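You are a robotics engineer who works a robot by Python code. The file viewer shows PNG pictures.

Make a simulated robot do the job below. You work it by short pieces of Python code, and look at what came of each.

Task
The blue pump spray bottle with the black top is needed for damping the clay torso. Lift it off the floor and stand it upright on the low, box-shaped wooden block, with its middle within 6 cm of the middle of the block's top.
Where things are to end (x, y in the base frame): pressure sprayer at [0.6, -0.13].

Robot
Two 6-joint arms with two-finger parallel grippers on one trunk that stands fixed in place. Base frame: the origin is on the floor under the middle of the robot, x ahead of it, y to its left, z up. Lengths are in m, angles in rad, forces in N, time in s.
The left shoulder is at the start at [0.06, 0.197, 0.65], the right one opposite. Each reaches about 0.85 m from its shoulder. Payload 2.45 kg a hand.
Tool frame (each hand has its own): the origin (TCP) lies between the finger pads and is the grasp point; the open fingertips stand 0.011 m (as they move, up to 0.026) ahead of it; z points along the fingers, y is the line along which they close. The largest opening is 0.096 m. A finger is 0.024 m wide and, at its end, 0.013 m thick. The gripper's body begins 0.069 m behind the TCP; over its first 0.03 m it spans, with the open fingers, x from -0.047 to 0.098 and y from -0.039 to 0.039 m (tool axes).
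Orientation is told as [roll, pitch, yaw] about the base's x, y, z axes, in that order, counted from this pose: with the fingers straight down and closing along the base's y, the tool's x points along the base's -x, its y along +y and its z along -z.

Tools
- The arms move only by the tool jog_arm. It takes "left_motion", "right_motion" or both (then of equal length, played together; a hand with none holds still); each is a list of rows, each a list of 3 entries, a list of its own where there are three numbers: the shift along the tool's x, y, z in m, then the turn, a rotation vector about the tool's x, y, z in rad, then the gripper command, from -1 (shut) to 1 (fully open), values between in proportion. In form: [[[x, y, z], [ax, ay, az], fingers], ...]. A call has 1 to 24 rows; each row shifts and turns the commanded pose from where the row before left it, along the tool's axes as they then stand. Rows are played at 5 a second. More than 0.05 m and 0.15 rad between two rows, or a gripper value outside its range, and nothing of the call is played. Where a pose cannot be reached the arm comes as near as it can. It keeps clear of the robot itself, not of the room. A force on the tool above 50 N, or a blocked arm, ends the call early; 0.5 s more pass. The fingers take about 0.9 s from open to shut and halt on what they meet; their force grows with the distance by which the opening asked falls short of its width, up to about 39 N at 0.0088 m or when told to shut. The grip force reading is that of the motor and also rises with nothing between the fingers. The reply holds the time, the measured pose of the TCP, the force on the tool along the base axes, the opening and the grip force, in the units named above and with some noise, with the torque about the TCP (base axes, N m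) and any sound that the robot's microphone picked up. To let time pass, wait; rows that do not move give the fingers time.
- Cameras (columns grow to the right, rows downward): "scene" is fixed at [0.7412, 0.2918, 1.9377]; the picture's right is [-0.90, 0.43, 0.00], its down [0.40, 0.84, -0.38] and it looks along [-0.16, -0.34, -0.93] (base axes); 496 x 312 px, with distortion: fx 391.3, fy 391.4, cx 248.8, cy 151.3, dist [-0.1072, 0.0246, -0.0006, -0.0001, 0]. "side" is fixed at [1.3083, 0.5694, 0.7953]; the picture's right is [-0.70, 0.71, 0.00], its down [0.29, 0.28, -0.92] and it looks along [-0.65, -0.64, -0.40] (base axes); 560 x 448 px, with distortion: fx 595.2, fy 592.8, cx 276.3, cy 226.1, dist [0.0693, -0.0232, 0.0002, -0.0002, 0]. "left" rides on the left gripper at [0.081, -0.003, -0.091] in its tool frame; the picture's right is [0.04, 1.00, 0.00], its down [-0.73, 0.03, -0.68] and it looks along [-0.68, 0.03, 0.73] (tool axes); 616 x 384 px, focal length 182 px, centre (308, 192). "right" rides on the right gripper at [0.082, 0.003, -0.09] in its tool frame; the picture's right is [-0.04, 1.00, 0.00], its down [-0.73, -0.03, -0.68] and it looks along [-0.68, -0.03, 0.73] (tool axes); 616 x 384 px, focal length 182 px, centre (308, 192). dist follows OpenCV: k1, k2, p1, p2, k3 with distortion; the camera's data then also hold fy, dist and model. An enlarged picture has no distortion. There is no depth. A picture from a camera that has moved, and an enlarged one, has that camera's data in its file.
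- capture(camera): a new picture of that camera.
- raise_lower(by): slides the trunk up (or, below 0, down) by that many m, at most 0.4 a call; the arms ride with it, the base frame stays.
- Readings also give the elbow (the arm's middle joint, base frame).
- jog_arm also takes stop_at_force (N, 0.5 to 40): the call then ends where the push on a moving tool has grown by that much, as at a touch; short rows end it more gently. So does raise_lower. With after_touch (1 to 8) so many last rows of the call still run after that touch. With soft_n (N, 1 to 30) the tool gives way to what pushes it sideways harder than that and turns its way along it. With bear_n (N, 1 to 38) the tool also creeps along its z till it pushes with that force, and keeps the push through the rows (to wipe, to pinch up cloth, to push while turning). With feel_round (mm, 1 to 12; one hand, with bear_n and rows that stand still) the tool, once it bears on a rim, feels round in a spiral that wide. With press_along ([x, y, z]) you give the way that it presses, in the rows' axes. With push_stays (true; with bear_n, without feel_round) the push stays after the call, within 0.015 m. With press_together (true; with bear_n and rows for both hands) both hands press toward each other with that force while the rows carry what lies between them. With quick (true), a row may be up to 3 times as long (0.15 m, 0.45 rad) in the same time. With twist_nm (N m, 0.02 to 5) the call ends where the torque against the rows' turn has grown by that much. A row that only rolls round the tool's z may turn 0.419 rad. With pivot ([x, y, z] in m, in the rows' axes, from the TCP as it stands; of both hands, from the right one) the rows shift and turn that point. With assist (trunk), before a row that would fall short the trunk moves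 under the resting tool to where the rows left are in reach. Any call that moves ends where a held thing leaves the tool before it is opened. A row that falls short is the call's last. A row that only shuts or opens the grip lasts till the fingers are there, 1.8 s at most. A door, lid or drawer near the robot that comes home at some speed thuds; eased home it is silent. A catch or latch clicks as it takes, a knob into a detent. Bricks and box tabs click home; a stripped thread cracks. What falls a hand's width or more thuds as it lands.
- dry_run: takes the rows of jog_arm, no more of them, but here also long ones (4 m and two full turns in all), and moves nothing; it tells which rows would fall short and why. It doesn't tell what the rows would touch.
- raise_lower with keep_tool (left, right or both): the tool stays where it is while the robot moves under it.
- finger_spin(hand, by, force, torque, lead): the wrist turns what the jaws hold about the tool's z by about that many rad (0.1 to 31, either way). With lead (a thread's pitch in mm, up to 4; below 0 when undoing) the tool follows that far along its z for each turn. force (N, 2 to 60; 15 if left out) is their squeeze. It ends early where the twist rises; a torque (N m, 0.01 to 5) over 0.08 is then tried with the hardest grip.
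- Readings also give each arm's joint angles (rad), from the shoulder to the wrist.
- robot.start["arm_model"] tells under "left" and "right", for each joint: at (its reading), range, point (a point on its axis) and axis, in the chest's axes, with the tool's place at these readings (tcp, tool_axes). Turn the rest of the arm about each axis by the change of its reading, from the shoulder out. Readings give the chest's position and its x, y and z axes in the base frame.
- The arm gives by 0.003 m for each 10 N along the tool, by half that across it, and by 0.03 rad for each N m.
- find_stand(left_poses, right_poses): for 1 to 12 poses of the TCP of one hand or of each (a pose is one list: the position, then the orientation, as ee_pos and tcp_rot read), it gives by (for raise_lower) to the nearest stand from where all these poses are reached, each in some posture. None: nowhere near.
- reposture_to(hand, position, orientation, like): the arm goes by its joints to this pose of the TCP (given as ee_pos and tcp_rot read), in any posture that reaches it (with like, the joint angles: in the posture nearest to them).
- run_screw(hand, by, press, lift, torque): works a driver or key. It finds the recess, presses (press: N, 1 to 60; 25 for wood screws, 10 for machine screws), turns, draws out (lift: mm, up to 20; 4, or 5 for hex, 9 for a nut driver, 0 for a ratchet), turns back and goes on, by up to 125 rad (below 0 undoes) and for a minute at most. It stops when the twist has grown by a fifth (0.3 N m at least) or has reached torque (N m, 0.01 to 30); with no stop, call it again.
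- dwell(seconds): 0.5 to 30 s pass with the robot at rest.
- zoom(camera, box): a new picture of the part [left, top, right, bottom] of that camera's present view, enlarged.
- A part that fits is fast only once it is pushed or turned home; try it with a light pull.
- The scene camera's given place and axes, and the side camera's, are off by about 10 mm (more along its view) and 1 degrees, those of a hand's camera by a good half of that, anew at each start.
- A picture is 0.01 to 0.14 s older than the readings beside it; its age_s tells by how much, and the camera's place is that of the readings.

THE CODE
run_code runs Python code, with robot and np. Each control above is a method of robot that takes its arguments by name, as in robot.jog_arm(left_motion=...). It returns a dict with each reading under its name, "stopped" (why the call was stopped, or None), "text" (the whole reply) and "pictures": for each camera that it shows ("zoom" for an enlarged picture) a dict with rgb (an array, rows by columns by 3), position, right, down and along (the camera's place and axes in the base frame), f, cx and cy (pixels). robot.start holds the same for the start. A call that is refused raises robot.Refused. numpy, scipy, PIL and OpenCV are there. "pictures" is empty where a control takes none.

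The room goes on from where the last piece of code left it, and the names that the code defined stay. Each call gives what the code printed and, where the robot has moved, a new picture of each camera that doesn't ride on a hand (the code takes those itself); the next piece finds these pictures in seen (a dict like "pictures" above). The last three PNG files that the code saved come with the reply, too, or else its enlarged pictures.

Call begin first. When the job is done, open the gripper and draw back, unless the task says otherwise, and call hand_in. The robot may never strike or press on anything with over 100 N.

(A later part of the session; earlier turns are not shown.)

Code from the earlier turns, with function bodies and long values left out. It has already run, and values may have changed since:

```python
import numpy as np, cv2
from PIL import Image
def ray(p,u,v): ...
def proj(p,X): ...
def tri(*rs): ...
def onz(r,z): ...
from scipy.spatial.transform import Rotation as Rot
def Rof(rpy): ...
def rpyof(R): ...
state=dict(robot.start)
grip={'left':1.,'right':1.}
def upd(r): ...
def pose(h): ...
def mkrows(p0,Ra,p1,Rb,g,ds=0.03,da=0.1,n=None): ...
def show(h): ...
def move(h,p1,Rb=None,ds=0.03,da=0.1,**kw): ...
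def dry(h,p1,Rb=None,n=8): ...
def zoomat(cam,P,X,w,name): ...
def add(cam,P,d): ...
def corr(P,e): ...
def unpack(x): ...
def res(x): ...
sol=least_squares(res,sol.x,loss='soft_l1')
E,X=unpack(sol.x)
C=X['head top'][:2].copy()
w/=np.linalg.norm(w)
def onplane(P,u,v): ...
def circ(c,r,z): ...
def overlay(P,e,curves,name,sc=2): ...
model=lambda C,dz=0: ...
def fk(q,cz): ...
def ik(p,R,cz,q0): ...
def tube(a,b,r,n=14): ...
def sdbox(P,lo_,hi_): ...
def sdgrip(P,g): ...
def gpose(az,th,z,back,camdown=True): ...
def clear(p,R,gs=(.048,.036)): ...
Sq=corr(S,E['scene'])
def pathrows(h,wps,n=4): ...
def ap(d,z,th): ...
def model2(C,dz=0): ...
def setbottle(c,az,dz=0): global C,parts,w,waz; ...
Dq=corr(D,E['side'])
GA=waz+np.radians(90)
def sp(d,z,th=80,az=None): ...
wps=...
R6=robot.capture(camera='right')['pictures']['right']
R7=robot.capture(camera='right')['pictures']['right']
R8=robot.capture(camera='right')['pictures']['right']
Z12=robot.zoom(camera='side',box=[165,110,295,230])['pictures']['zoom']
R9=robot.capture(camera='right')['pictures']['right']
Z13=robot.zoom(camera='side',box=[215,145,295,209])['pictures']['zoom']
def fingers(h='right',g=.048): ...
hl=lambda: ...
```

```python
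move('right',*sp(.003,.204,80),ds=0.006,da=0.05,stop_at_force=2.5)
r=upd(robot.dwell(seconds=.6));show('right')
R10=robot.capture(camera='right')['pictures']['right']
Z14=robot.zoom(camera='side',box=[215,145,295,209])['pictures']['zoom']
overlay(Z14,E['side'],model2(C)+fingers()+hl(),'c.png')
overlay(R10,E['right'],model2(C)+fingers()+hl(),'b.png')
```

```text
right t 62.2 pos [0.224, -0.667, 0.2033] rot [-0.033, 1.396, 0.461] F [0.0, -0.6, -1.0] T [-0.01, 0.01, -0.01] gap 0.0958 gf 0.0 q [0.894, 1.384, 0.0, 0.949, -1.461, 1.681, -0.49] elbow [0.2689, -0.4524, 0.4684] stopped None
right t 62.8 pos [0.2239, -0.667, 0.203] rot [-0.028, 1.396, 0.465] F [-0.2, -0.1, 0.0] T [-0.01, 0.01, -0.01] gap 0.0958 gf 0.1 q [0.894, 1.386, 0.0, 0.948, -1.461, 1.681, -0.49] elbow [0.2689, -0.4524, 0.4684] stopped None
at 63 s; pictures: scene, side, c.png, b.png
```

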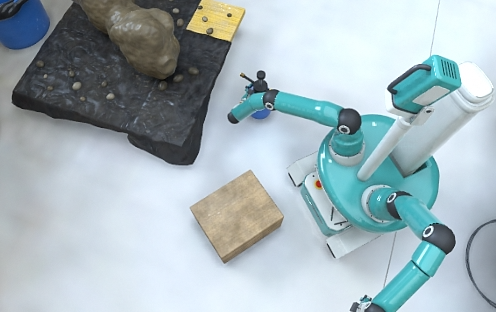

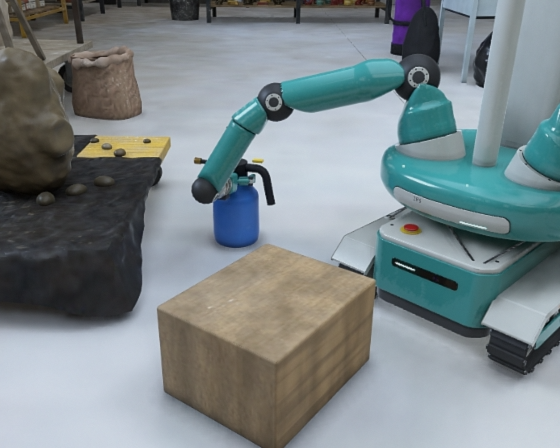

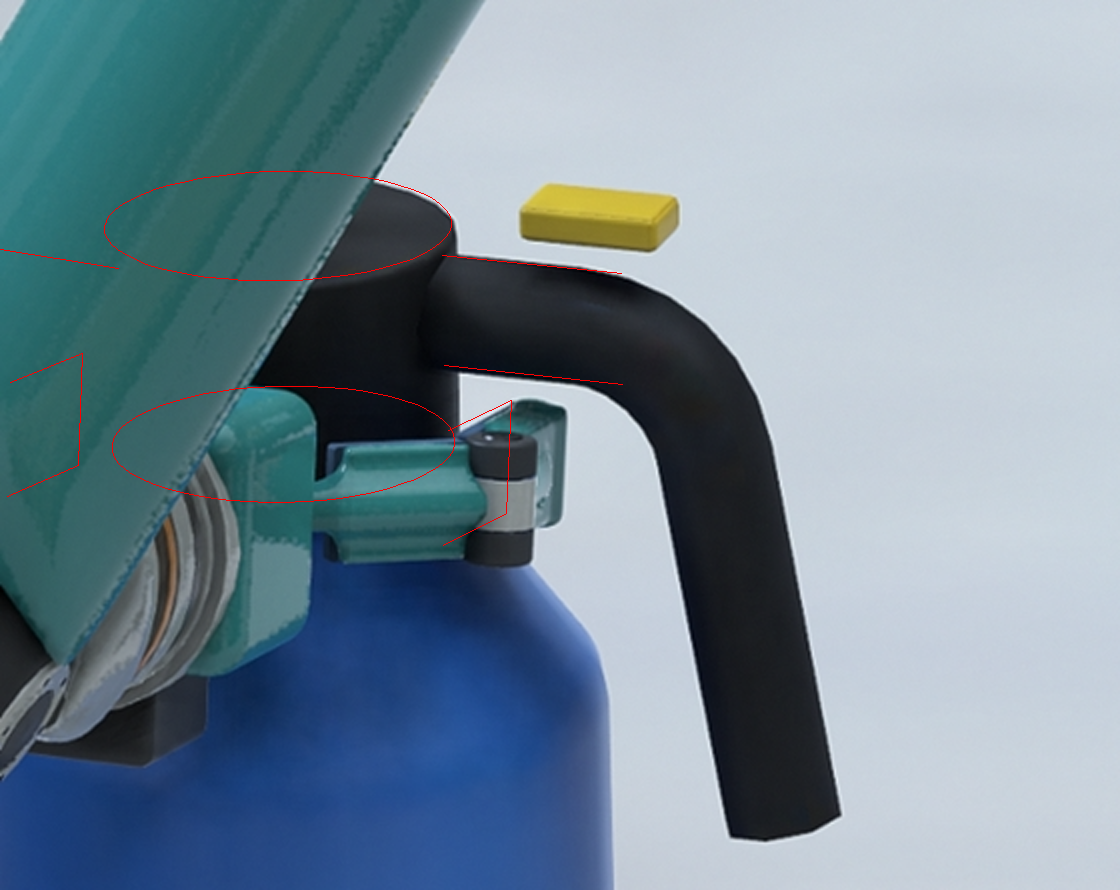

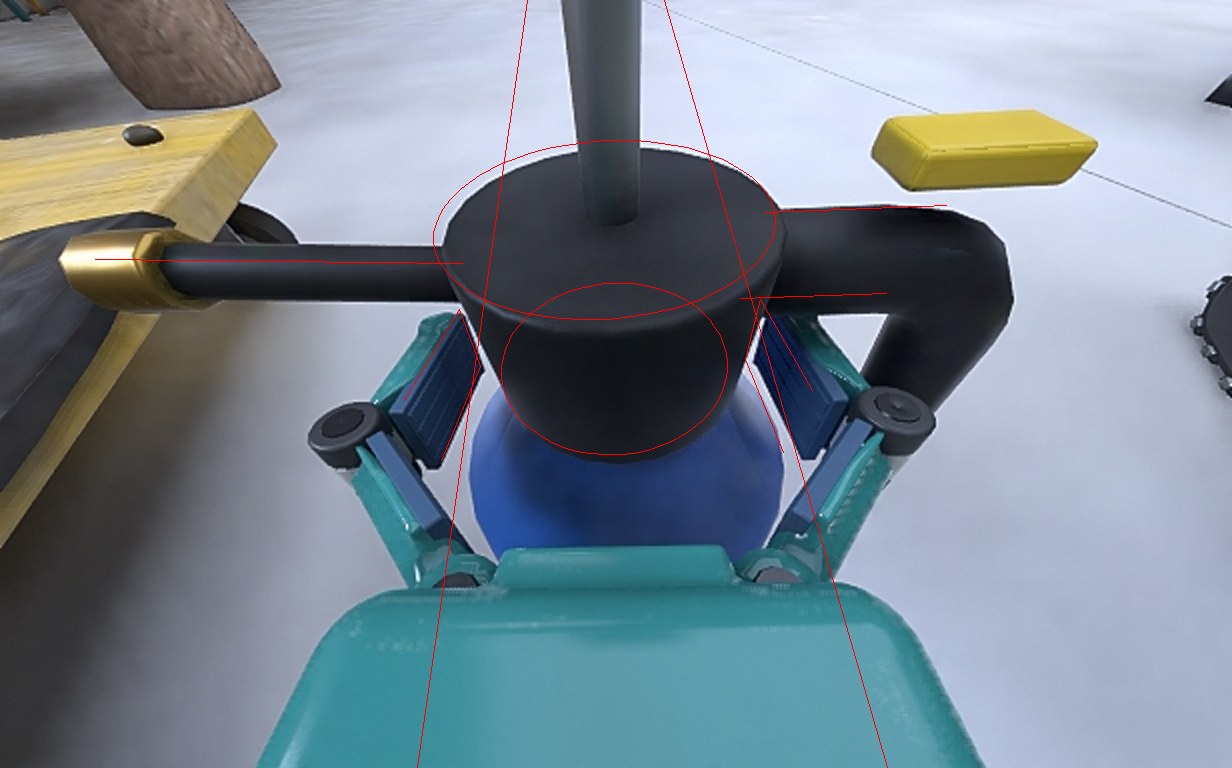

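```python
def shift(h,d,n=1,g=None,**kw):
    p,R=pose(h);g=grip[h] if g is None else g
    r=upd(robot.jog_arm(**{h+'_motion':[[(R.T@np.array(d,float)/n).tolist(),[0,0,0],g]]*n},**kw));show(h);return r
shift('right',[0,0,.0035],stop_at_force=2.5)
Z=[0,0,0]
r=upd(robot.jog_arm(right_motion=[[Z,Z,g] for g in(.85,.75,.65,.58,.5,.42,.35)]));show('right')
grip['right']=-1.
r=upd(robot.jog_arm(right_motion=[[Z,Z,-1.]]*4));show('right')
R11=robot.capture(camera='right')['pictures']['right']
Z15=robot.zoom(camera='side',box=[215,145,295,209])['pictures']['zoom']
Image.fromarray(R11['rgb']).save('a.png');Image.fromarray(Z15['rgb']).save('b.png')
```

```text
right t 63.4 pos [0.223, -0.6653, 0.2069] rot [-0.027, 1.396, 0.469] F [-0.1, -0.3, -0.9] T [0.04, -0.02, -0.04] gap 0.0958 gf 0.0 q [0.892, 1.372, 0.0, 0.967, -1.459, 1.681, -0.487] elbow [0.2711, -0.4504, 0.4687] stopped None
right t 66.1 pos [0.2234, -0.6645, 0.2078] rot [-0.02, 1.394, 0.469] F [0.5, 2.2, 1.0] T [-0.04, 0.15, -0.24] gap 0.0732 gf 38.0 q [0.89, 1.372, 0.0, 0.963, -1.452, 1.682, -0.489] elbow [0.2709, -0.4509, 0.4689] stopped None
right t 67.1 pos [0.2235, -0.6645, 0.2078] rot [-0.02, 1.394, 0.469] F [1.1, 2.2, -0.4] T [-0.09, -0.07, 0.03] gap 0.0732 gf 37.8 q [0.89, 1.372, 0.0, 0.962, -1.45, 1.682, -0.489] elbow [0.2731, -0.4532, 0.4725] stopped None
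at 67 s; pictures: scene, side, a.png, b.png
```

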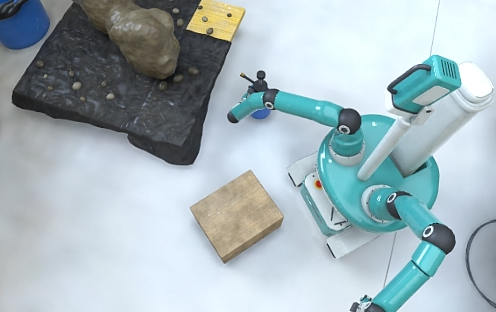

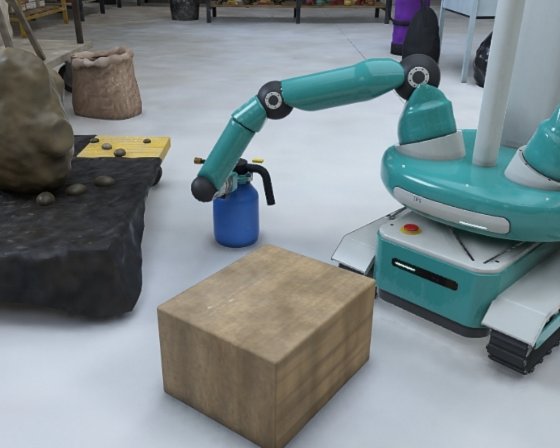

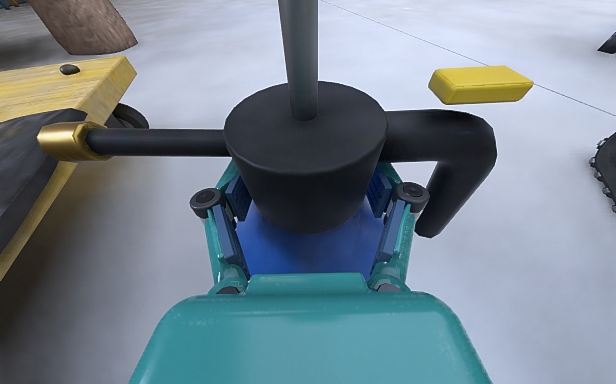

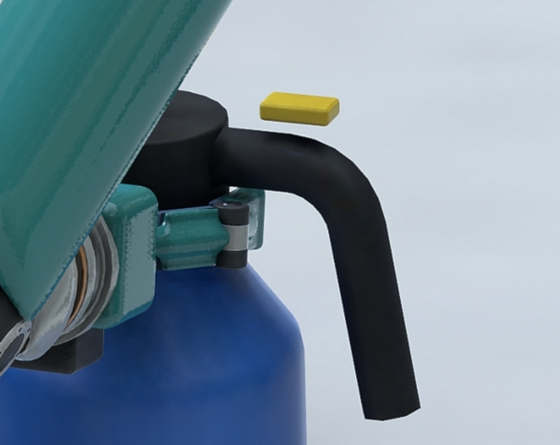

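```python
pg,Rg=pose('right')
shift('right',[0,0,.03],n=6)
r=upd(robot.dwell(seconds=1));show('right')
R12=robot.capture(camera='right')['pictures']['right']
Z16=robot.zoom(camera='side',box=[160,105,315,255])['pictures']['zoom']
Image.fromarray(R12['rgb']).save('a.png');Image.fromarray(Z16['rgb']).save('b.png')
```

```text
right t 69.4 pos [0.2226, -0.6658, 0.2364] rot [-0.016, 1.392, 0.474] F [0.2, 0.7, -16.6] T [-0.05, -0.04, -0.01] gap 0.0732 gf 37.5 q [0.88, 1.269, 0.0, 1.082, -1.442, 1.686, -0.471] elbow [0.2736, -0.4589, 0.504] stopped None
right t 70.4 pos [0.2225, -0.6659, 0.2361] rot [-0.017, 1.391, 0.47] F [-0.1, -0.2, -17.2] T [-0.08, -0.06, -0.04] gap 0.0732 gf 37.8 q [0.88, 1.271, 0.0, 1.08, -1.442, 1.686, -0.469] elbow [0.269, -0.4598, 0.5039] stopped None
at 70 s; pictures: scene, side, a.png, b.png
```

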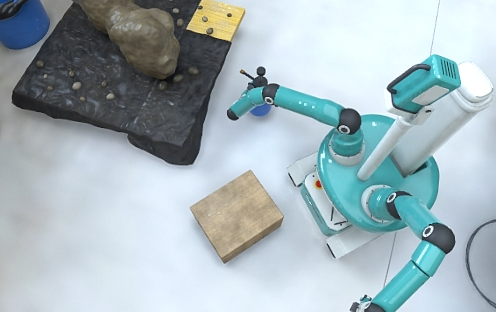

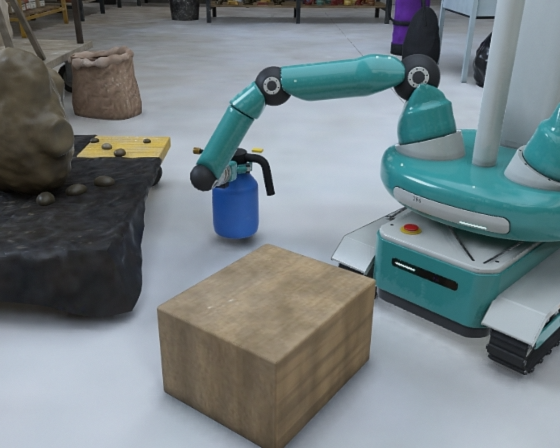

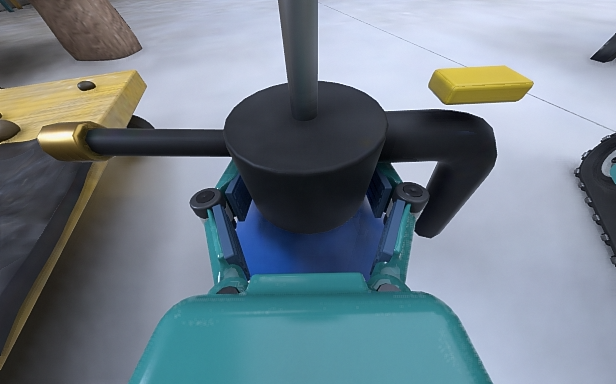

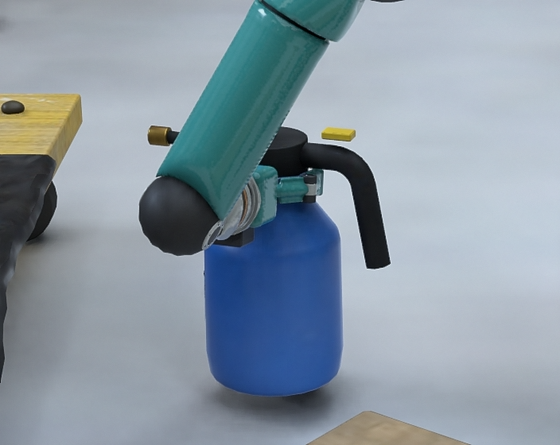

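```python
r=upd(robot.raise_lower(by=0.17));show('right');print(state['chest position'])
shift('right',[0,0,.07],n=8)
p0,Ra=pose('right');cz=state['chest position'][2]
off=Rg.T@(np.r_[C,pg[2]]-pg);print('axis in tool',off)
s0=np.array([.0592,-.1984]);a0=np.arctan2(*(p0[:2]-s0)[::-1]);r0=np.linalg.norm(p0[:2]-s0)
Cb=np.array([0.603,-0.132]);dyaw=np.radians(135)-GA
Rp=Rot.from_euler('z',dyaw).as_matrix()@Rg;pb=np.r_[Cb,p0[2]]-Rp@off
a1=np.arctan2(*(pb[:2]-s0)[::-1]);r1=np.linalg.norm(pb[:2]-s0)
def arc(t):
    a=a0+(a1-a0)*t;rr=r0+(r1-r0)*t
    return np.r_[s0+rr*np.array([np.cos(a),np.sin(a)]),p0[2]],Rot.from_euler('z',dyaw*t).as_matrix()@Rg
q=state['right_joint angles']
for t in np.linspace(0,1,6):
    q,e=ik(*arc(t),cz,q);print(arc(t)[0].round(3),q.round(2),round(e,4),fk(q,cz)[2][[3,5]].round(2).tolist())
pl=np.r_[pb[:2],.198+pg[2]]
print(robot.dry_run(right_motion=pathrows('right',[arc(t) for t in np.linspace(.1,1,10)]+[(pl,Rp),(pl-.1*Rp[:,2],Rp)],n=2))['text'])
```

```text
right t 73.1 pos [0.2234, -0.6673, 0.4074] rot [-0.016, 1.39, 0.473] F [0.0, 0.5, -17.8] T [-0.04, -0.03, 0.0] gap 0.0732 gf 37.8 q [0.88, 1.269, 0.0, 1.08, -1.443, 1.686, -0.471] elbow [0.2717, -0.4603, 0.675] stopped None
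[0.0021, -0.0012, 0.698]
right t 75.0 pos [0.2237, -0.6659, 0.477] rot [-0.012, 1.392, 0.476] F [0.9, 0.6, -17.0] T [-0.02, -0.04, -0.03] gap 0.0732 gf 37.9 q [0.85, 1.068, 0.0, 1.279, -1.422, 1.707, -0.471] elbow [0.2639, -0.4631, 0.7414] stopped None
axis in tool [ 0.00049682 -0.00131538  0.00280766]
[ 0.224 -0.666  0.477] [ 0.85  1.08  0.    1.27 -1.42  1.71 -0.47] 0.0 [[0.27, -0.46, 0.74], [0.42, -0.56, 0.52]]
[ 0.349 -0.613  0.477] [ 0.6   1.12  0.    1.34 -1.55  1.7  -0.45] 0.0 [[0.32, -0.41, 0.74], [0.49, -0.45, 0.52]]
[ 0.457 -0.526  0.477] [ 0.36  1.18  0.    1.42 -1.68  1.69 -0.43] 0.0 [[0.36, -0.34, 0.75], [0.53, -0.32, 0.52]]
[ 0.539 -0.412  0.477] [ 0.12  1.25  0.    1.49 -1.79  1.66 -0.42] 0.0 [[0.39, -0.26, 0.75], [0.53, -0.19, 0.52]]
[ 0.589 -0.277  0.477] [-0.11  1.32  0.    1.55 -1.89  1.63 -0.4 ] 0.0 [[0.39, -0.18, 0.76], [0.5, -0.08, 0.52]]
[ 0.6   -0.131  0.477] [-0.36  1.38  0.    1.61 -1.99  1.58 -0.38] 0.0 [[0.37, -0.1, 0.77], [0.45, 0.02, 0.52]]
right hand would fall short: row 24 (row 24: the arm would meet the robot's body; short by 0.05 m and 0.0 rad; no clear posture reaches the last pose from here; it does with the tool turned by [0.07, -0.07, 0.524] rad about the base axes; with assist the robot looks for a place from which the rows are in reach)
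at 75 s; pictures: scene, side
```

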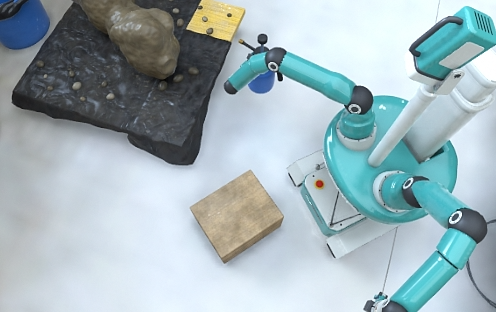

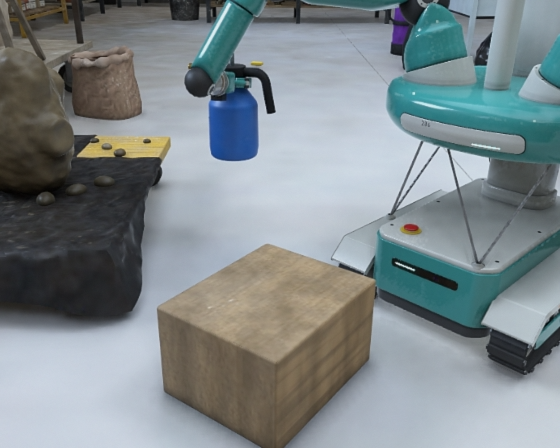

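```python
for azd in(112,118,124):
    dyaw=np.radians(azd)-GA
    Rp=Rot.from_euler('z',dyaw).as_matrix()@Rg;pb=np.r_[Cb,p0[2]]-Rp@off
    a1=np.arctan2(*(pb[:2]-s0)[::-1]);r1=np.linalg.norm(pb[:2]-s0);pl=np.r_[pb[:2],.198+pg[2]]
    print(azd,robot.dry_run(right_motion=pathrows('right',[arc(t) for t in np.linspace(.125,1,8)]+[(pl-[0,0,.01],Rp),(pl-.06*Rp[:,2],Rp),(pl-.12*Rp[:,2],Rp),(pl-.12*Rp[:,2]+[0,.08,.15],Rp)],n=2))['text'])
    for pp in(pl,pl-.12*Rp[:,2]):
        q1,e=ik(pp,Rp,cz,q);print(q1.round(2),round(e,4),fk(q1,cz)[2][[3,5]].round(2).tolist())
```

```text
112 right hand would fall short: row 19, 20, 21, 22, 23, 24 (row 19: the arm would meet the robot's body; short by 0.029 m and 0.0 rad; no clear posture reaches the last pose from here; with assist the robot looks for a place from which the rows are in reach)
[-0.35  1.76  0.    0.88 -1.67  1.68 -0.63] 0.0 [[0.36, -0.06, 0.65], [0.52, 0.07, 0.44]]
[-0.59  1.88  0.    0.66 -1.49  1.81 -0.73] 0.0 [[0.32, 0.01, 0.63], [0.47, 0.18, 0.47]]
118 right hand would fall short: row 19, 20, 21, 22, 23, 24 (row 19: the arm would meet the robot's body; short by 0.017 m and 0.0 rad; no clear posture reaches the last pose from here; with assist the robot looks for a place from which the rows are in reach)
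[-0.34  1.7   0.    1.07 -1.75  1.64 -0.53] 0.0 [[0.37, -0.07, 0.67], [0.5, 0.06, 0.44]]
[-0.6   1.75  0.    1.   -1.51  1.74 -0.55] 0.0 [[0.33, 0.01, 0.67], [0.44, 0.17, 0.47]]
124 right hand would fall short: row 19, 20, 21, 22, 23, 24 (row 19: the arm would meet the robot's body; short by 0.004 m and 0.0 rad; no clear posture reaches the last pose from here; with assist the robot looks for a place from which the rows are in reach)
[-0.34  1.65  0.    1.22 -1.84  1.61 -0.46] 0.0 [[0.37, -0.08, 0.68], [0.48, 0.05, 0.44]]
[-0.61  1.67  0.    1.24 -1.58  1.69 -0.42] 0.0 [[0.33, 0.0, 0.7], [0.41, 0.15, 0.47]]
at 75 s; pictures: scene, side
```

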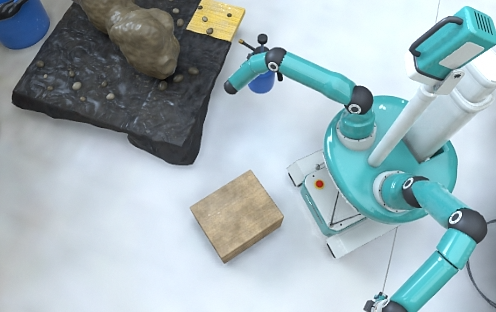

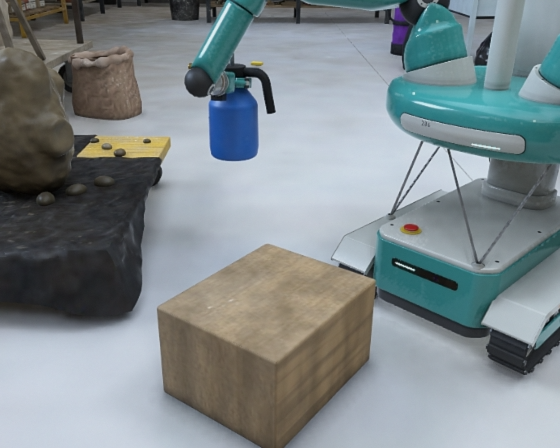

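```python
for azd in(112,120,128):
    dyaw=np.radians(azd)-GA
    Rp=Rot.from_euler('z',dyaw).as_matrix()@Rg;pb=np.r_[Cb,p0[2]]-Rp@off
    a1=np.arctan2(*(pb[:2]-s0)[::-1]);r1=np.linalg.norm(pb[:2]-s0);pl=np.r_[pb[:2],.198+pg[2]+.12]
    up=np.array([0,0,.12])
    print(azd,robot.dry_run(right_motion=pathrows('right',[(arc(t)[0]+up,arc(t)[1]) for t in np.linspace(.125,1,8)]+[(pl-[0,0,.01],Rp),(pl-.06*Rp[:,2],Rp),(pl-.12*Rp[:,2],Rp),(pl-.12*Rp[:,2]+[0,.03,.15],Rp)],n=2))['text'])
    for pp in(pl,pl-.12*Rp[:,2]):
        q1,e=ik(pp,Rp,cz,q);print(q1.round(2),round(e,4),fk(q1,cz)[2][[3,5]].round(2).tolist())
```

```text
112 right hand would fall short: row 19, 20, 21, 22, 23, 24 (row 19: the arm would meet the robot's body; short by 0.005 m and 0.0 rad; no clear posture reaches the last pose from here; with assist the robot looks for a place from which the rows are in reach)
[-0.42  1.43  0.    1.22 -1.61  1.72 -0.63] 0.0 [[0.37, -0.07, 0.76], [0.52, 0.07, 0.56]]
[-0.65  1.52  0.    1.04 -1.43  1.84 -0.71] 0.0 [[0.33, 0.0, 0.75], [0.47, 0.18, 0.59]]
120 right hand would fall short: row 20, 21, 22, 23, 24 (row 20: the arm would meet the robot's body; short by 0.026 m and 0.0 rad; no clear posture reaches the last pose from here; with assist the robot looks for a place from which the rows are in reach)
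[-0.42  1.36  0.    1.4  -1.71  1.65 -0.55] 0.0 [[0.36, -0.08, 0.78], [0.49, 0.06, 0.56]]
[-0.67  1.41  0.    1.35 -1.48  1.75 -0.56] 0.0 [[0.32, -0.01, 0.79], [0.43, 0.16, 0.59]]
128 right hand would fall short: row 20, 21, 22, 23, 24 (row 20: the arm would meet the robot's body; short by 0.014 m and 0.0 rad; no clear posture reaches the last pose from here; with assist the robot looks for a place from which the rows are in reach)
[-0.41  1.3   0.    1.57 -1.83  1.6  -0.48] 0.0 [[0.36, -0.09, 0.8], [0.47, 0.04, 0.56]]
[-0.69  1.32  0.    1.6  -1.56  1.68 -0.44] 0.0 [[0.32, -0.02, 0.82], [0.39, 0.13, 0.59]]
at 75 s; pictures: scene, side
```

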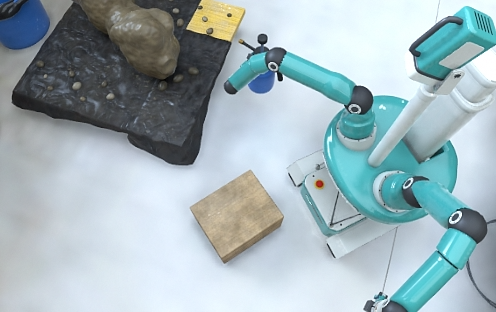

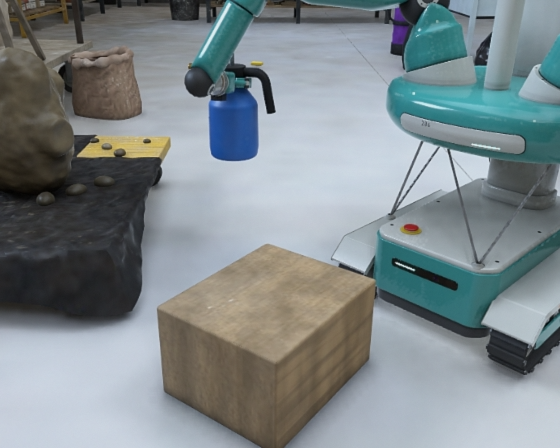

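```python
for azd,dz in((140,.07),(148,.07),(156,.07),(148,0),(148,.12)):
    dyaw=np.radians(azd)-GA
    Rp=Rot.from_euler('z',dyaw).as_matrix()@Rg;pb=np.r_[Cb,p0[2]]-Rp@off
    a1=np.arctan2(*(pb[:2]-s0)[::-1]);r1=np.linalg.norm(pb[:2]-s0);pl=np.r_[pb[:2],.198+pg[2]+dz]
    up=np.array([0,0,dz])
    print(azd,dz,robot.dry_run(right_motion=pathrows('right',[(arc(t)[0]+up,arc(t)[1]) for t in np.linspace(.125,1,8)]+[(pl-[0,0,.01],Rp),(pl-.05*Rp[:,2],Rp),(pl-.08*Rp[:,2],Rp),(pl-.08*Rp[:,2]+[0,0,.2],Rp)],n=2))['text'])
    for pp in(pl,pl-.08*Rp[:,2]):
        q1,e=ik(pp,Rp,cz,q);print(q1.round(2),round(e,4),fk(q1,cz)[2][[3,5]].round(2).tolist())
```

```text
140 0.07 right hand would fall short: row 22, 23, 24 (row 22: the arm would meet the robot's body; short by 0.012 m and 0.0 rad; another posture of the arm reaches the last pose; with assist the robot looks for a place from which the rows are in reach)
[-0.34  1.36  0.    1.69 -2.09  1.58 -0.34] 0.0 [[0.38, -0.11, 0.77], [0.43, 0.01, 0.51]]
[-0.53  1.36  0.    1.81 -1.9   1.63 -0.24] 0.0 [[0.35, -0.05, 0.79], [0.37, 0.06, 0.53]]
148 0.07 every row is in reach
[-0.29  1.32  0.    1.81 -2.27  1.58 -0.3 ] 0.0 [[0.38, -0.12, 0.78], [0.41, -0.02, 0.51]]
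[-0.48  1.32  0.    1.97 -2.07  1.65 -0.16] 0.0 [[0.35, -0.07, 0.8], [0.35, 0.03, 0.53]]
156 0.07 every row is in reach
[-0.24  1.29  0.    1.91 -2.45  1.59 -0.28] 0.0 [[0.38, -0.15, 0.78], [0.4, -0.04, 0.51]]
[-0.41  1.29  0.    2.11 -2.27  1.71 -0.12] 0.0 [[0.36, -0.1, 0.8], [0.33, -0.01, 0.53]]
148 0 every row is in reach
[-0.23  1.51  0.    1.65 -2.33  1.6  -0.27] 0.0 [[0.39, -0.12, 0.71], [0.41, -0.02, 0.44]]
[-0.42  1.51  0.    1.82 -2.13  1.69 -0.13] 0.0 [[0.37, -0.06, 0.73], [0.35, 0.03, 0.46]]
148 0.12 every row is in reach
[-0.34  1.19  0.    1.89 -2.22  1.55 -0.34] 0.0 [[0.36, -0.13, 0.82], [0.41, -0.02, 0.56]]
[-0.53  1.17  0.    2.05 -2.03  1.62 -0.22] 0.0 [[0.34, -0.08, 0.85], [0.35, 0.03, 0.58]]
at 75 s; pictures: scene, side
```

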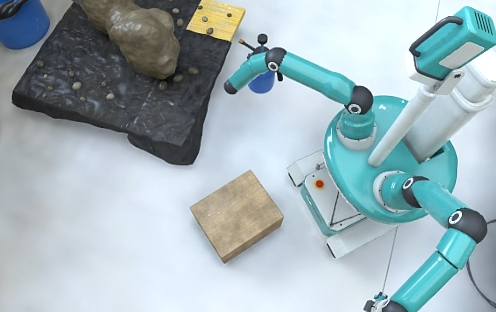

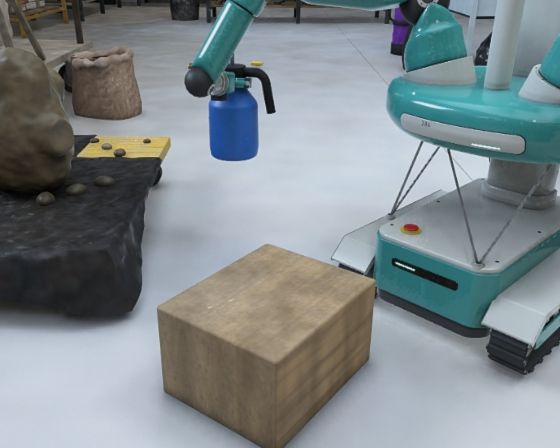

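```python
dyaw=np.radians(150)-GA
Rp=Rot.from_euler('z',dyaw).as_matrix()@Rg;pb=np.r_[Cb,p0[2]]-Rp@off
a1=np.arctan2(*(pb[:2]-s0)[::-1]);r1=np.linalg.norm(pb[:2]-s0)
for ta,tb in((0,.5),(.5,1)):
    s=np.linspace(0,1,25)[1:];ts=ta+(tb-ta)*(3*s**2-2*s**3)
    r=upd(robot.jog_arm(right_motion=pathrows('right',[arc(t) for t in ts],n=1)));show('right')
    if r['stopped'] or state['right_wrist_force'][2]>-12: print(r['text']);break
r=upd(robot.dwell(seconds=1));show('right')
R13=robot.capture(camera='right')['pictures']['right']
Z17=robot.zoom(camera='side',box=[120,60,420,400])['pictures']['zoom']
Z18=robot.zoom(camera='scene',box=[170,160,340,295])['pictures']['zoom']
Image.fromarray(R13['rgb']).save('a.png');Image.fromarray(Z17['rgb']).save('b.png');Image.fromarray(Z18['rgb']).save('c.png')
```

```text
right t 80.2 pos [0.5018, -0.4717, 0.4766] rot [0.004, 1.394, 1.562] F [-0.2, 0.1, -17.5] T [0.04, -0.08, 0.02] gap 0.0732 gf 37.9 q [0.255, 1.159, 0.0, 1.611, -1.857, 1.646, -0.356] elbow [0.3711, -0.3057, 0.7682] stopped None
right t 85.5 pos [0.6011, -0.1321, 0.4743] rot [0.014, 1.397, 2.627] F [0.4, -0.1, -17.7] T [0.09, -0.05, 0.0] gap 0.0732 gf 38.3 q [-0.281, 1.311, 0.0, 1.838, -2.307, 1.587, -0.297] elbow [0.3795, -0.1278, 0.7793] stopped None
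right t 86.5 pos [0.6011, -0.1321, 0.4744] rot [0.013, 1.399, 2.624] F [0.3, -0.1, -16.8] T [0.06, 0.0, 0.03] gap 0.0732 gf 37.2 q [-0.281, 1.311, 0.0, 1.838, -2.307, 1.587, -0.297] elbow [0.3795, -0.1278, 0.7793] stopped None
at 86 s; pictures: scene, side, a.png, b.png, c.png
```

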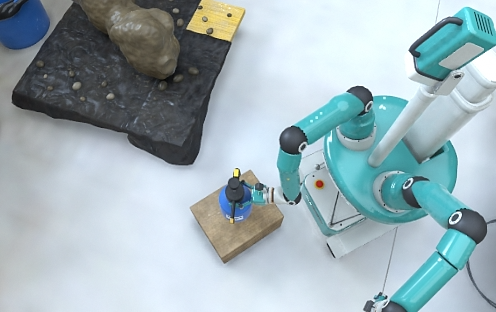

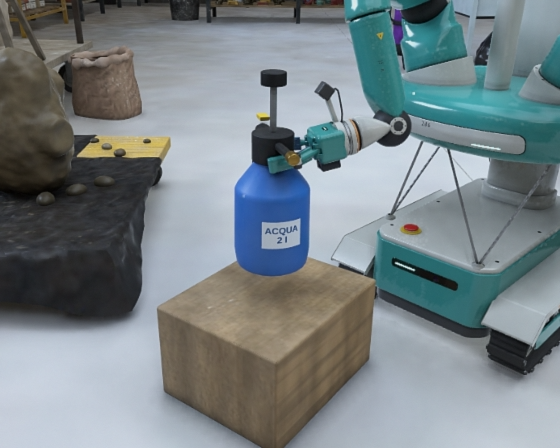

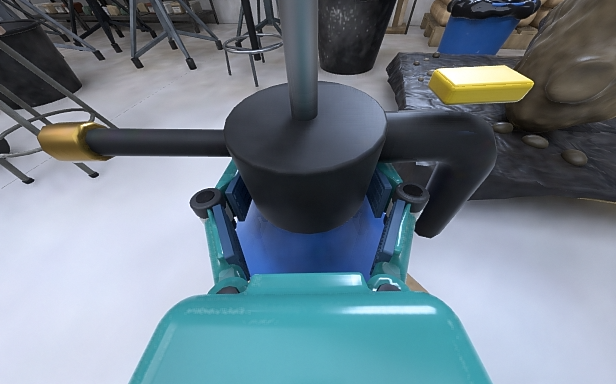

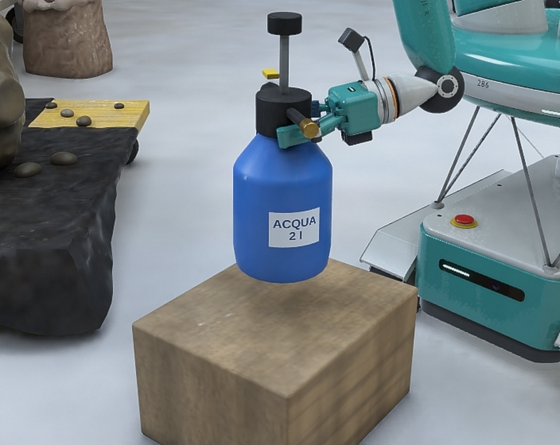

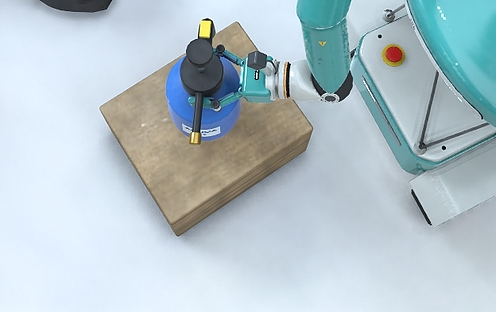

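```python
r=move('right',[pb[0],pb[1],.42],Rp,ds=0.008,stop_at_force=8)
if not r['stopped']:
    r=shift('right',[0,0,-.026],n=20,stop_at_force=9);print(r['text'][:200])
r=upd(robot.dwell(seconds=1));show('right')
```

```text
right t 89.1 pos [0.5999, -0.1325, 0.4205] rot [-0.013, 1.39, 2.606] F [0.1, -0.1, -16.6] T [0.02, 0.01, -0.04] gap 0.0732 gf 38.0 q [-0.23, 1.452, 0.0, 1.735, -2.365, 1.604, -0.267] elbow [0.3896, -0.1288, 0.7279] stopped None
right t 92.5 pos [0.5989, -0.131, 0.4064] rot [-0.018, 1.393, 2.602] F [0.3, 0.0, -9.4] T [0.08, -0.01, -0.02] gap 0.0732 gf 37.2 q [-0.22, 1.494, 0.0, 1.696, -2.375, 1.609, -0.265] elbow [0.3849, -0.1259, 0.7155] stopped stopped in row 15 (right hand): the force on the tool changed by as much as was asked; the commanded pose now lies on the row's line, as far along as the tool got
time_s: 92.5
left_ee_pos: [0.4001, 0.4599, 0.6483]
left_tcp_rot: [0.011, -0.001, -1.002]
left_wrist_force: [0.0, 0.2, -0.3]
left_ft_torque: [0.04, 0.02, -0.01]
left_finger_gap: 0.0956
left_grip_force:
right t 93.5 pos [0.5988, -0.1315, 0.4065] rot [-0.026, 1.395, 2.596] F [-0.6, 2.2, -9.4] T [0.1, -0.06, 0.0] gap 0.0732 gf 37.9 q [-0.218, 1.492, 0.0, 1.7, -2.379, 1.607, -0.264] elbow [0.3885, -0.1249, 0.7159] stopped None
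at 94 s; pictures: scene, side
```

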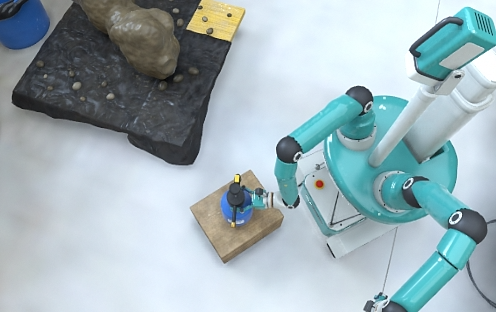

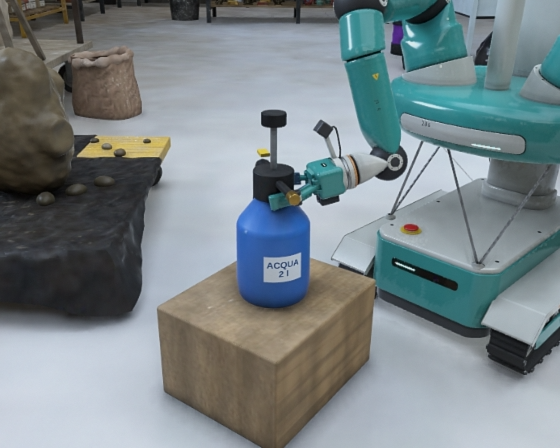

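```python
for i in range(6):
    if state['right_wrist_force'][2]>-1.5: break
    shift('right',[0,0,-.0008]);r=upd(robot.dwell(seconds=.5));print(state['right_wrist_force'])
if state['right_wrist_force'][2]>-2.5:
    r=upd(robot.jog_arm(right_motion=[[Z,Z,g] for g in(.35,.42,.48,.54,.6,.68,.78,.9,1.,1.,1.)]));show('right');grip['right']=1.
    print(r['text'][:120])
Z19=robot.zoom(camera='side',box=[210,100,370,230])['pictures']['zoom']
R14=robot.capture(camera='right')['pictures']['right']
Image.fromarray(R14['rgb']).save('a.png');Image.fromarray(Z19['rgb']).save('b.png')
```

```text
right t 93.8 pos [0.5988, -0.1315, 0.4066] rot [-0.029, 1.392, 2.594] F [0.2, 2.4, -9.8] T [0.1, -0.03, 0.0] gap 0.0732 gf 38.2 q [-0.218, 1.491, 0.0, 1.7, -2.379, 1.607, -0.262] elbow [0.3885, -0.1249, 0.7159] stopped None
[-0.1, 2.7, -8.3]
right t 94.7 pos [0.6001, -0.1314, 0.4073] rot [-0.019, 1.393, 2.603] F [0.5, 0.4, -7.5] T [-0.03, -0.05, -0.11] gap 0.0732 gf 37.9 q [-0.218, 1.494, 0.0, 1.696, -2.375, 1.609, -0.264] elbow [0.3869, -0.1249, 0.7164] stopped None
[0.5, 0.4, -6.0]
right t 95.5 pos [0.6, -0.1314, 0.4073] rot [-0.019, 1.393, 2.603] F [1.1, -0.3, -2.5] T [0.14, 0.26, -0.16] gap 0.0732 gf 38.1 q [-0.218, 1.494, 0.0, 1.696, -2.377, 1.609, -0.265] elbow [0.3869, -0.1249, 0.7164] stopped None
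[-0.1, -1.3, -2.4]
right t 96.4 pos [0.6, -0.1314, 0.4073] rot [-0.019, 1.393, 2.603] F [1.6, -2.0, 1.6] T [0.01, -0.03, 0.19] gap 0.0732 gf 38.0 q [-0.218, 1.494, 0.0, 1.696, -2.377, 1.607, -0.265] elbow [0.3871, -0.1278, 0.7161] stopped None
[1.1, -1.8, 2.4]
right t 100.9 pos [0.5993, -0.1305, 0.4074] rot [-0.013, 1.392, 2.61] F [1.0, 0.0, 0.2] T [0.04, -0.01, -0.03] gap 0.0961 gf 0.0 q [-0.218, 1.496, 0.0, 1.695, -2.377, 1.606, -0.267] elbow [0.3871, -0.1278, 0.7161] stopped None
time_s: 100.9
left_ee_pos: [0.3996, 0.4599, 0.648]
left_tcp_rot: [0.011, -0.001, -1.002]
left_wrist_force: [0.6, -0.5, 0
at 101 s; pictures: scene, side, a.png, b.png
```

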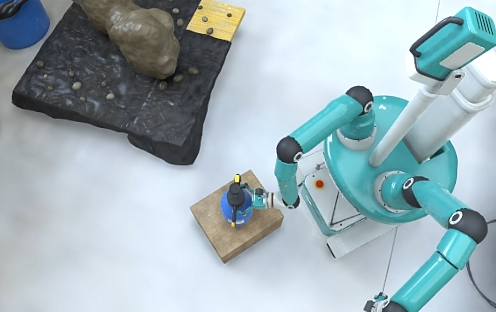

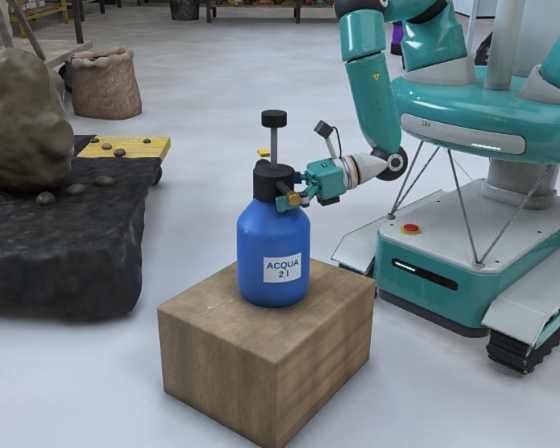

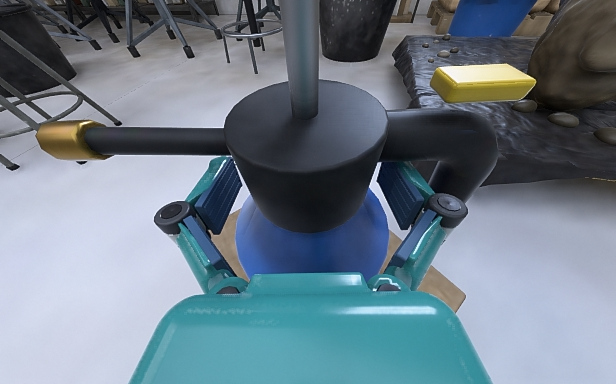

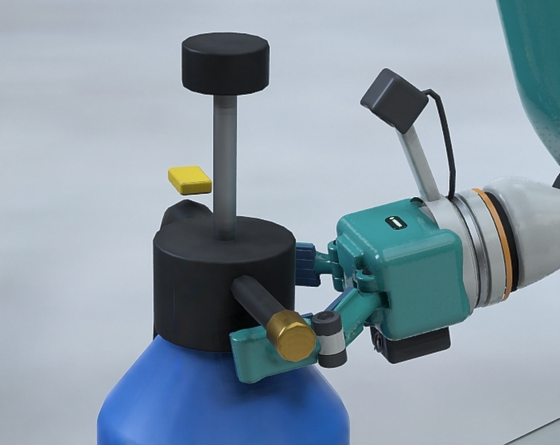

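```python
shift('right',[0,0,-.003],n=2,stop_at_force=3)
p,R=pose('right');b=-R[:,2].copy();b[2]=0;b/=np.linalg.norm(b)
print(dry('right',p+.075*b+[0,0,.005])['stopped'])
r=shift('right',.075*b+[0,0,.005],n=12,stop_at_force=3)
p,R=pose('right')
print(robot.dry_run(right_motion=pathrows('right',[(p+[0,0,.2],R),(p+[-.03,-.12,.24],R)],n=6))['text'])
```

```text
right t 101.7 pos [0.6007, -0.132, 0.3996] rot [-0.014, 1.393, 2.608] F [-0.2, 1.1, 0.5] T [-0.02, 0.03, 0.0] gap 0.0961 gf 0.1 q [-0.209, 1.515, 0.0, 1.676, -2.384, 1.607, -0.265] elbow [0.3901, -0.1253, 0.7082] stopped None
every row is in reach
None
right t 105.1 pos [0.5339, -0.0937, 0.4048] rot [-0.014, 1.393, 2.608] F [-0.2, 0.1, 0.2] T [-0.01, 0.0, 0.02] gap 0.0961 gf 0.1 q [-0.374, 1.539, 0.0, 1.831, -2.21, 1.709, -0.117] elbow [0.3737, -0.0742, 0.7192] stopped None
every row is in reach
at 105 s; pictures: scene, side
```

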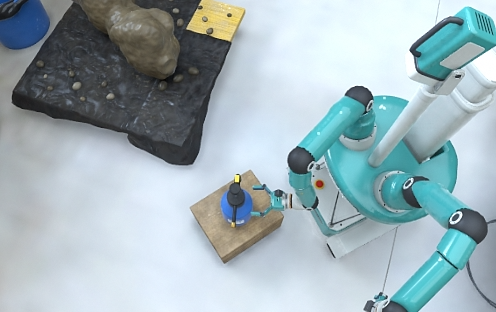

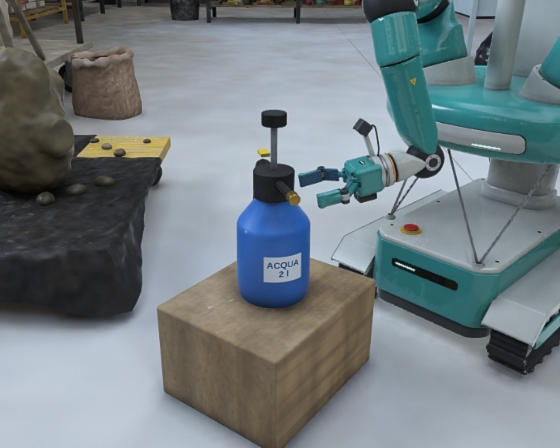

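```python
r=upd(robot.raise_lower(by=0.27));show('right')
r=upd(robot.dwell(seconds=3))
Z20=robot.zoom(camera='side',box=[140,95,400,400])['pictures']['zoom']
Z21=robot.zoom(camera='scene',box=[170,150,340,285])['pictures']['zoom']
E_,X_=unpack(sol.x);cen=sol.x[39:41]
top=np.array([X_['c%d'%i] for i in(1,2,3,4,1)])
cur=[top,circ(cen,.064,.2),circ(cen,.022,.549),circ(cen,.036,.448)]
overlay(Z20,E['side'],cur,'a.png');overlay(Z21,E['scene'],cur,'b.png')
print('knob',tri(ray(Dq,274,114),ray(Sq,235,187)),'block middle',cen)
```

```text
right t 108.9 pos [0.5339, -0.0933, 0.6744] rot [-0.014, 1.392, 2.608] F [-0.2, -0.3, 0.7] T [0.0, 0.0, 0.06] gap 0.0961 gf 0.0 q [-0.377, 1.539, 0.0, 1.831, -2.206, 1.709, -0.117] elbow [0.372, -0.0723, 0.9855] stopped None
knob (array([ 0.5957, -0.1377,  0.5459]), [0.0011, 0.0011]) block middle [ 0.60468302 -0.13438011]
at 112 s; pictures: scene, side, a.png, b.png
```

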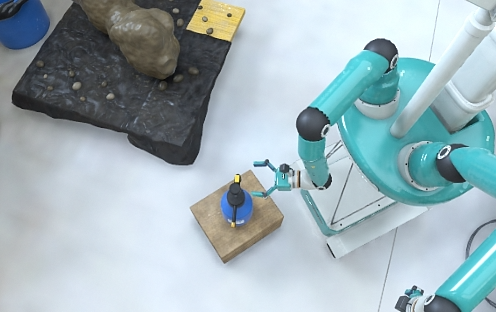

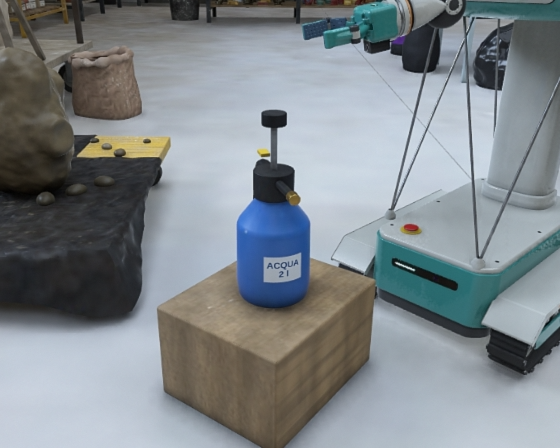

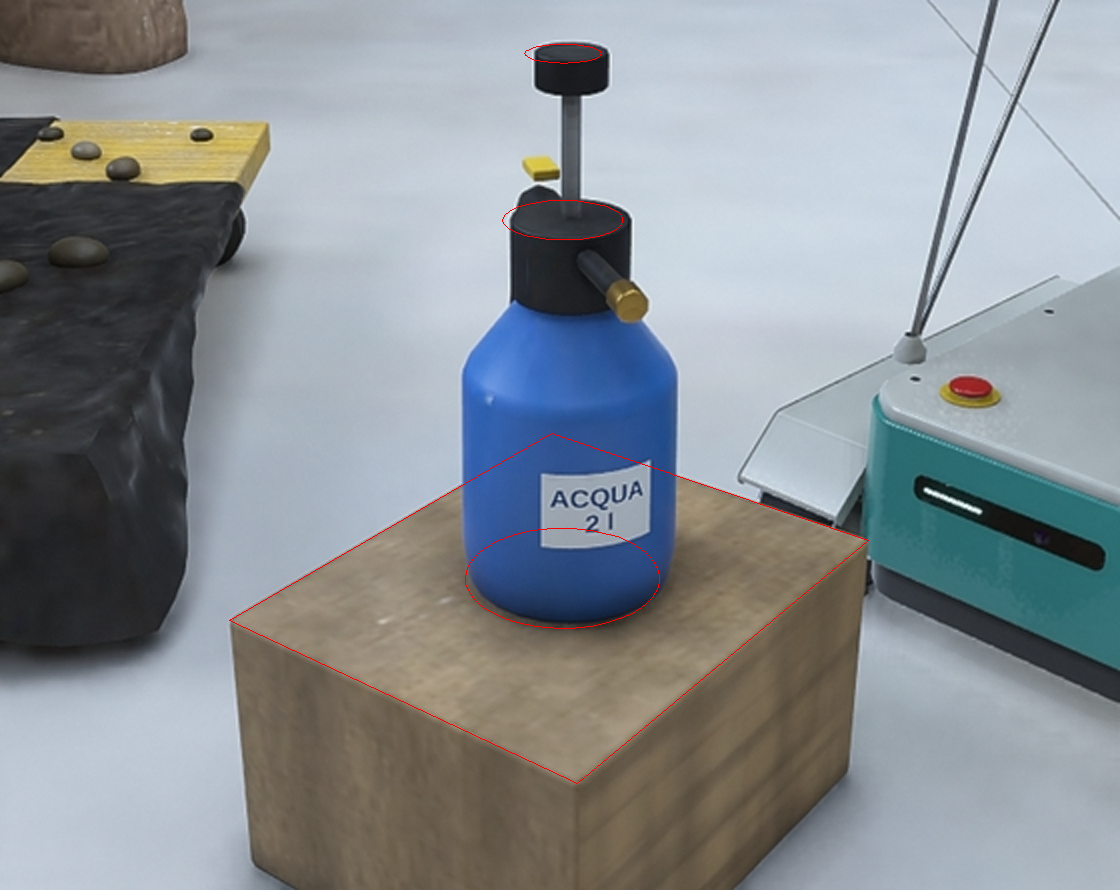

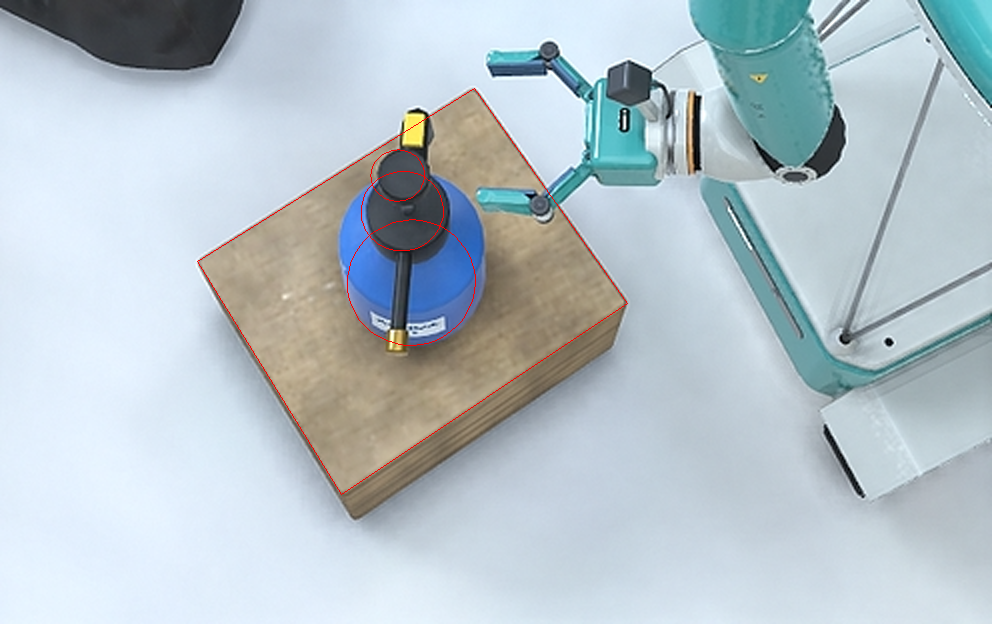

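Request:
hand_in()

```text
Handed in.
```

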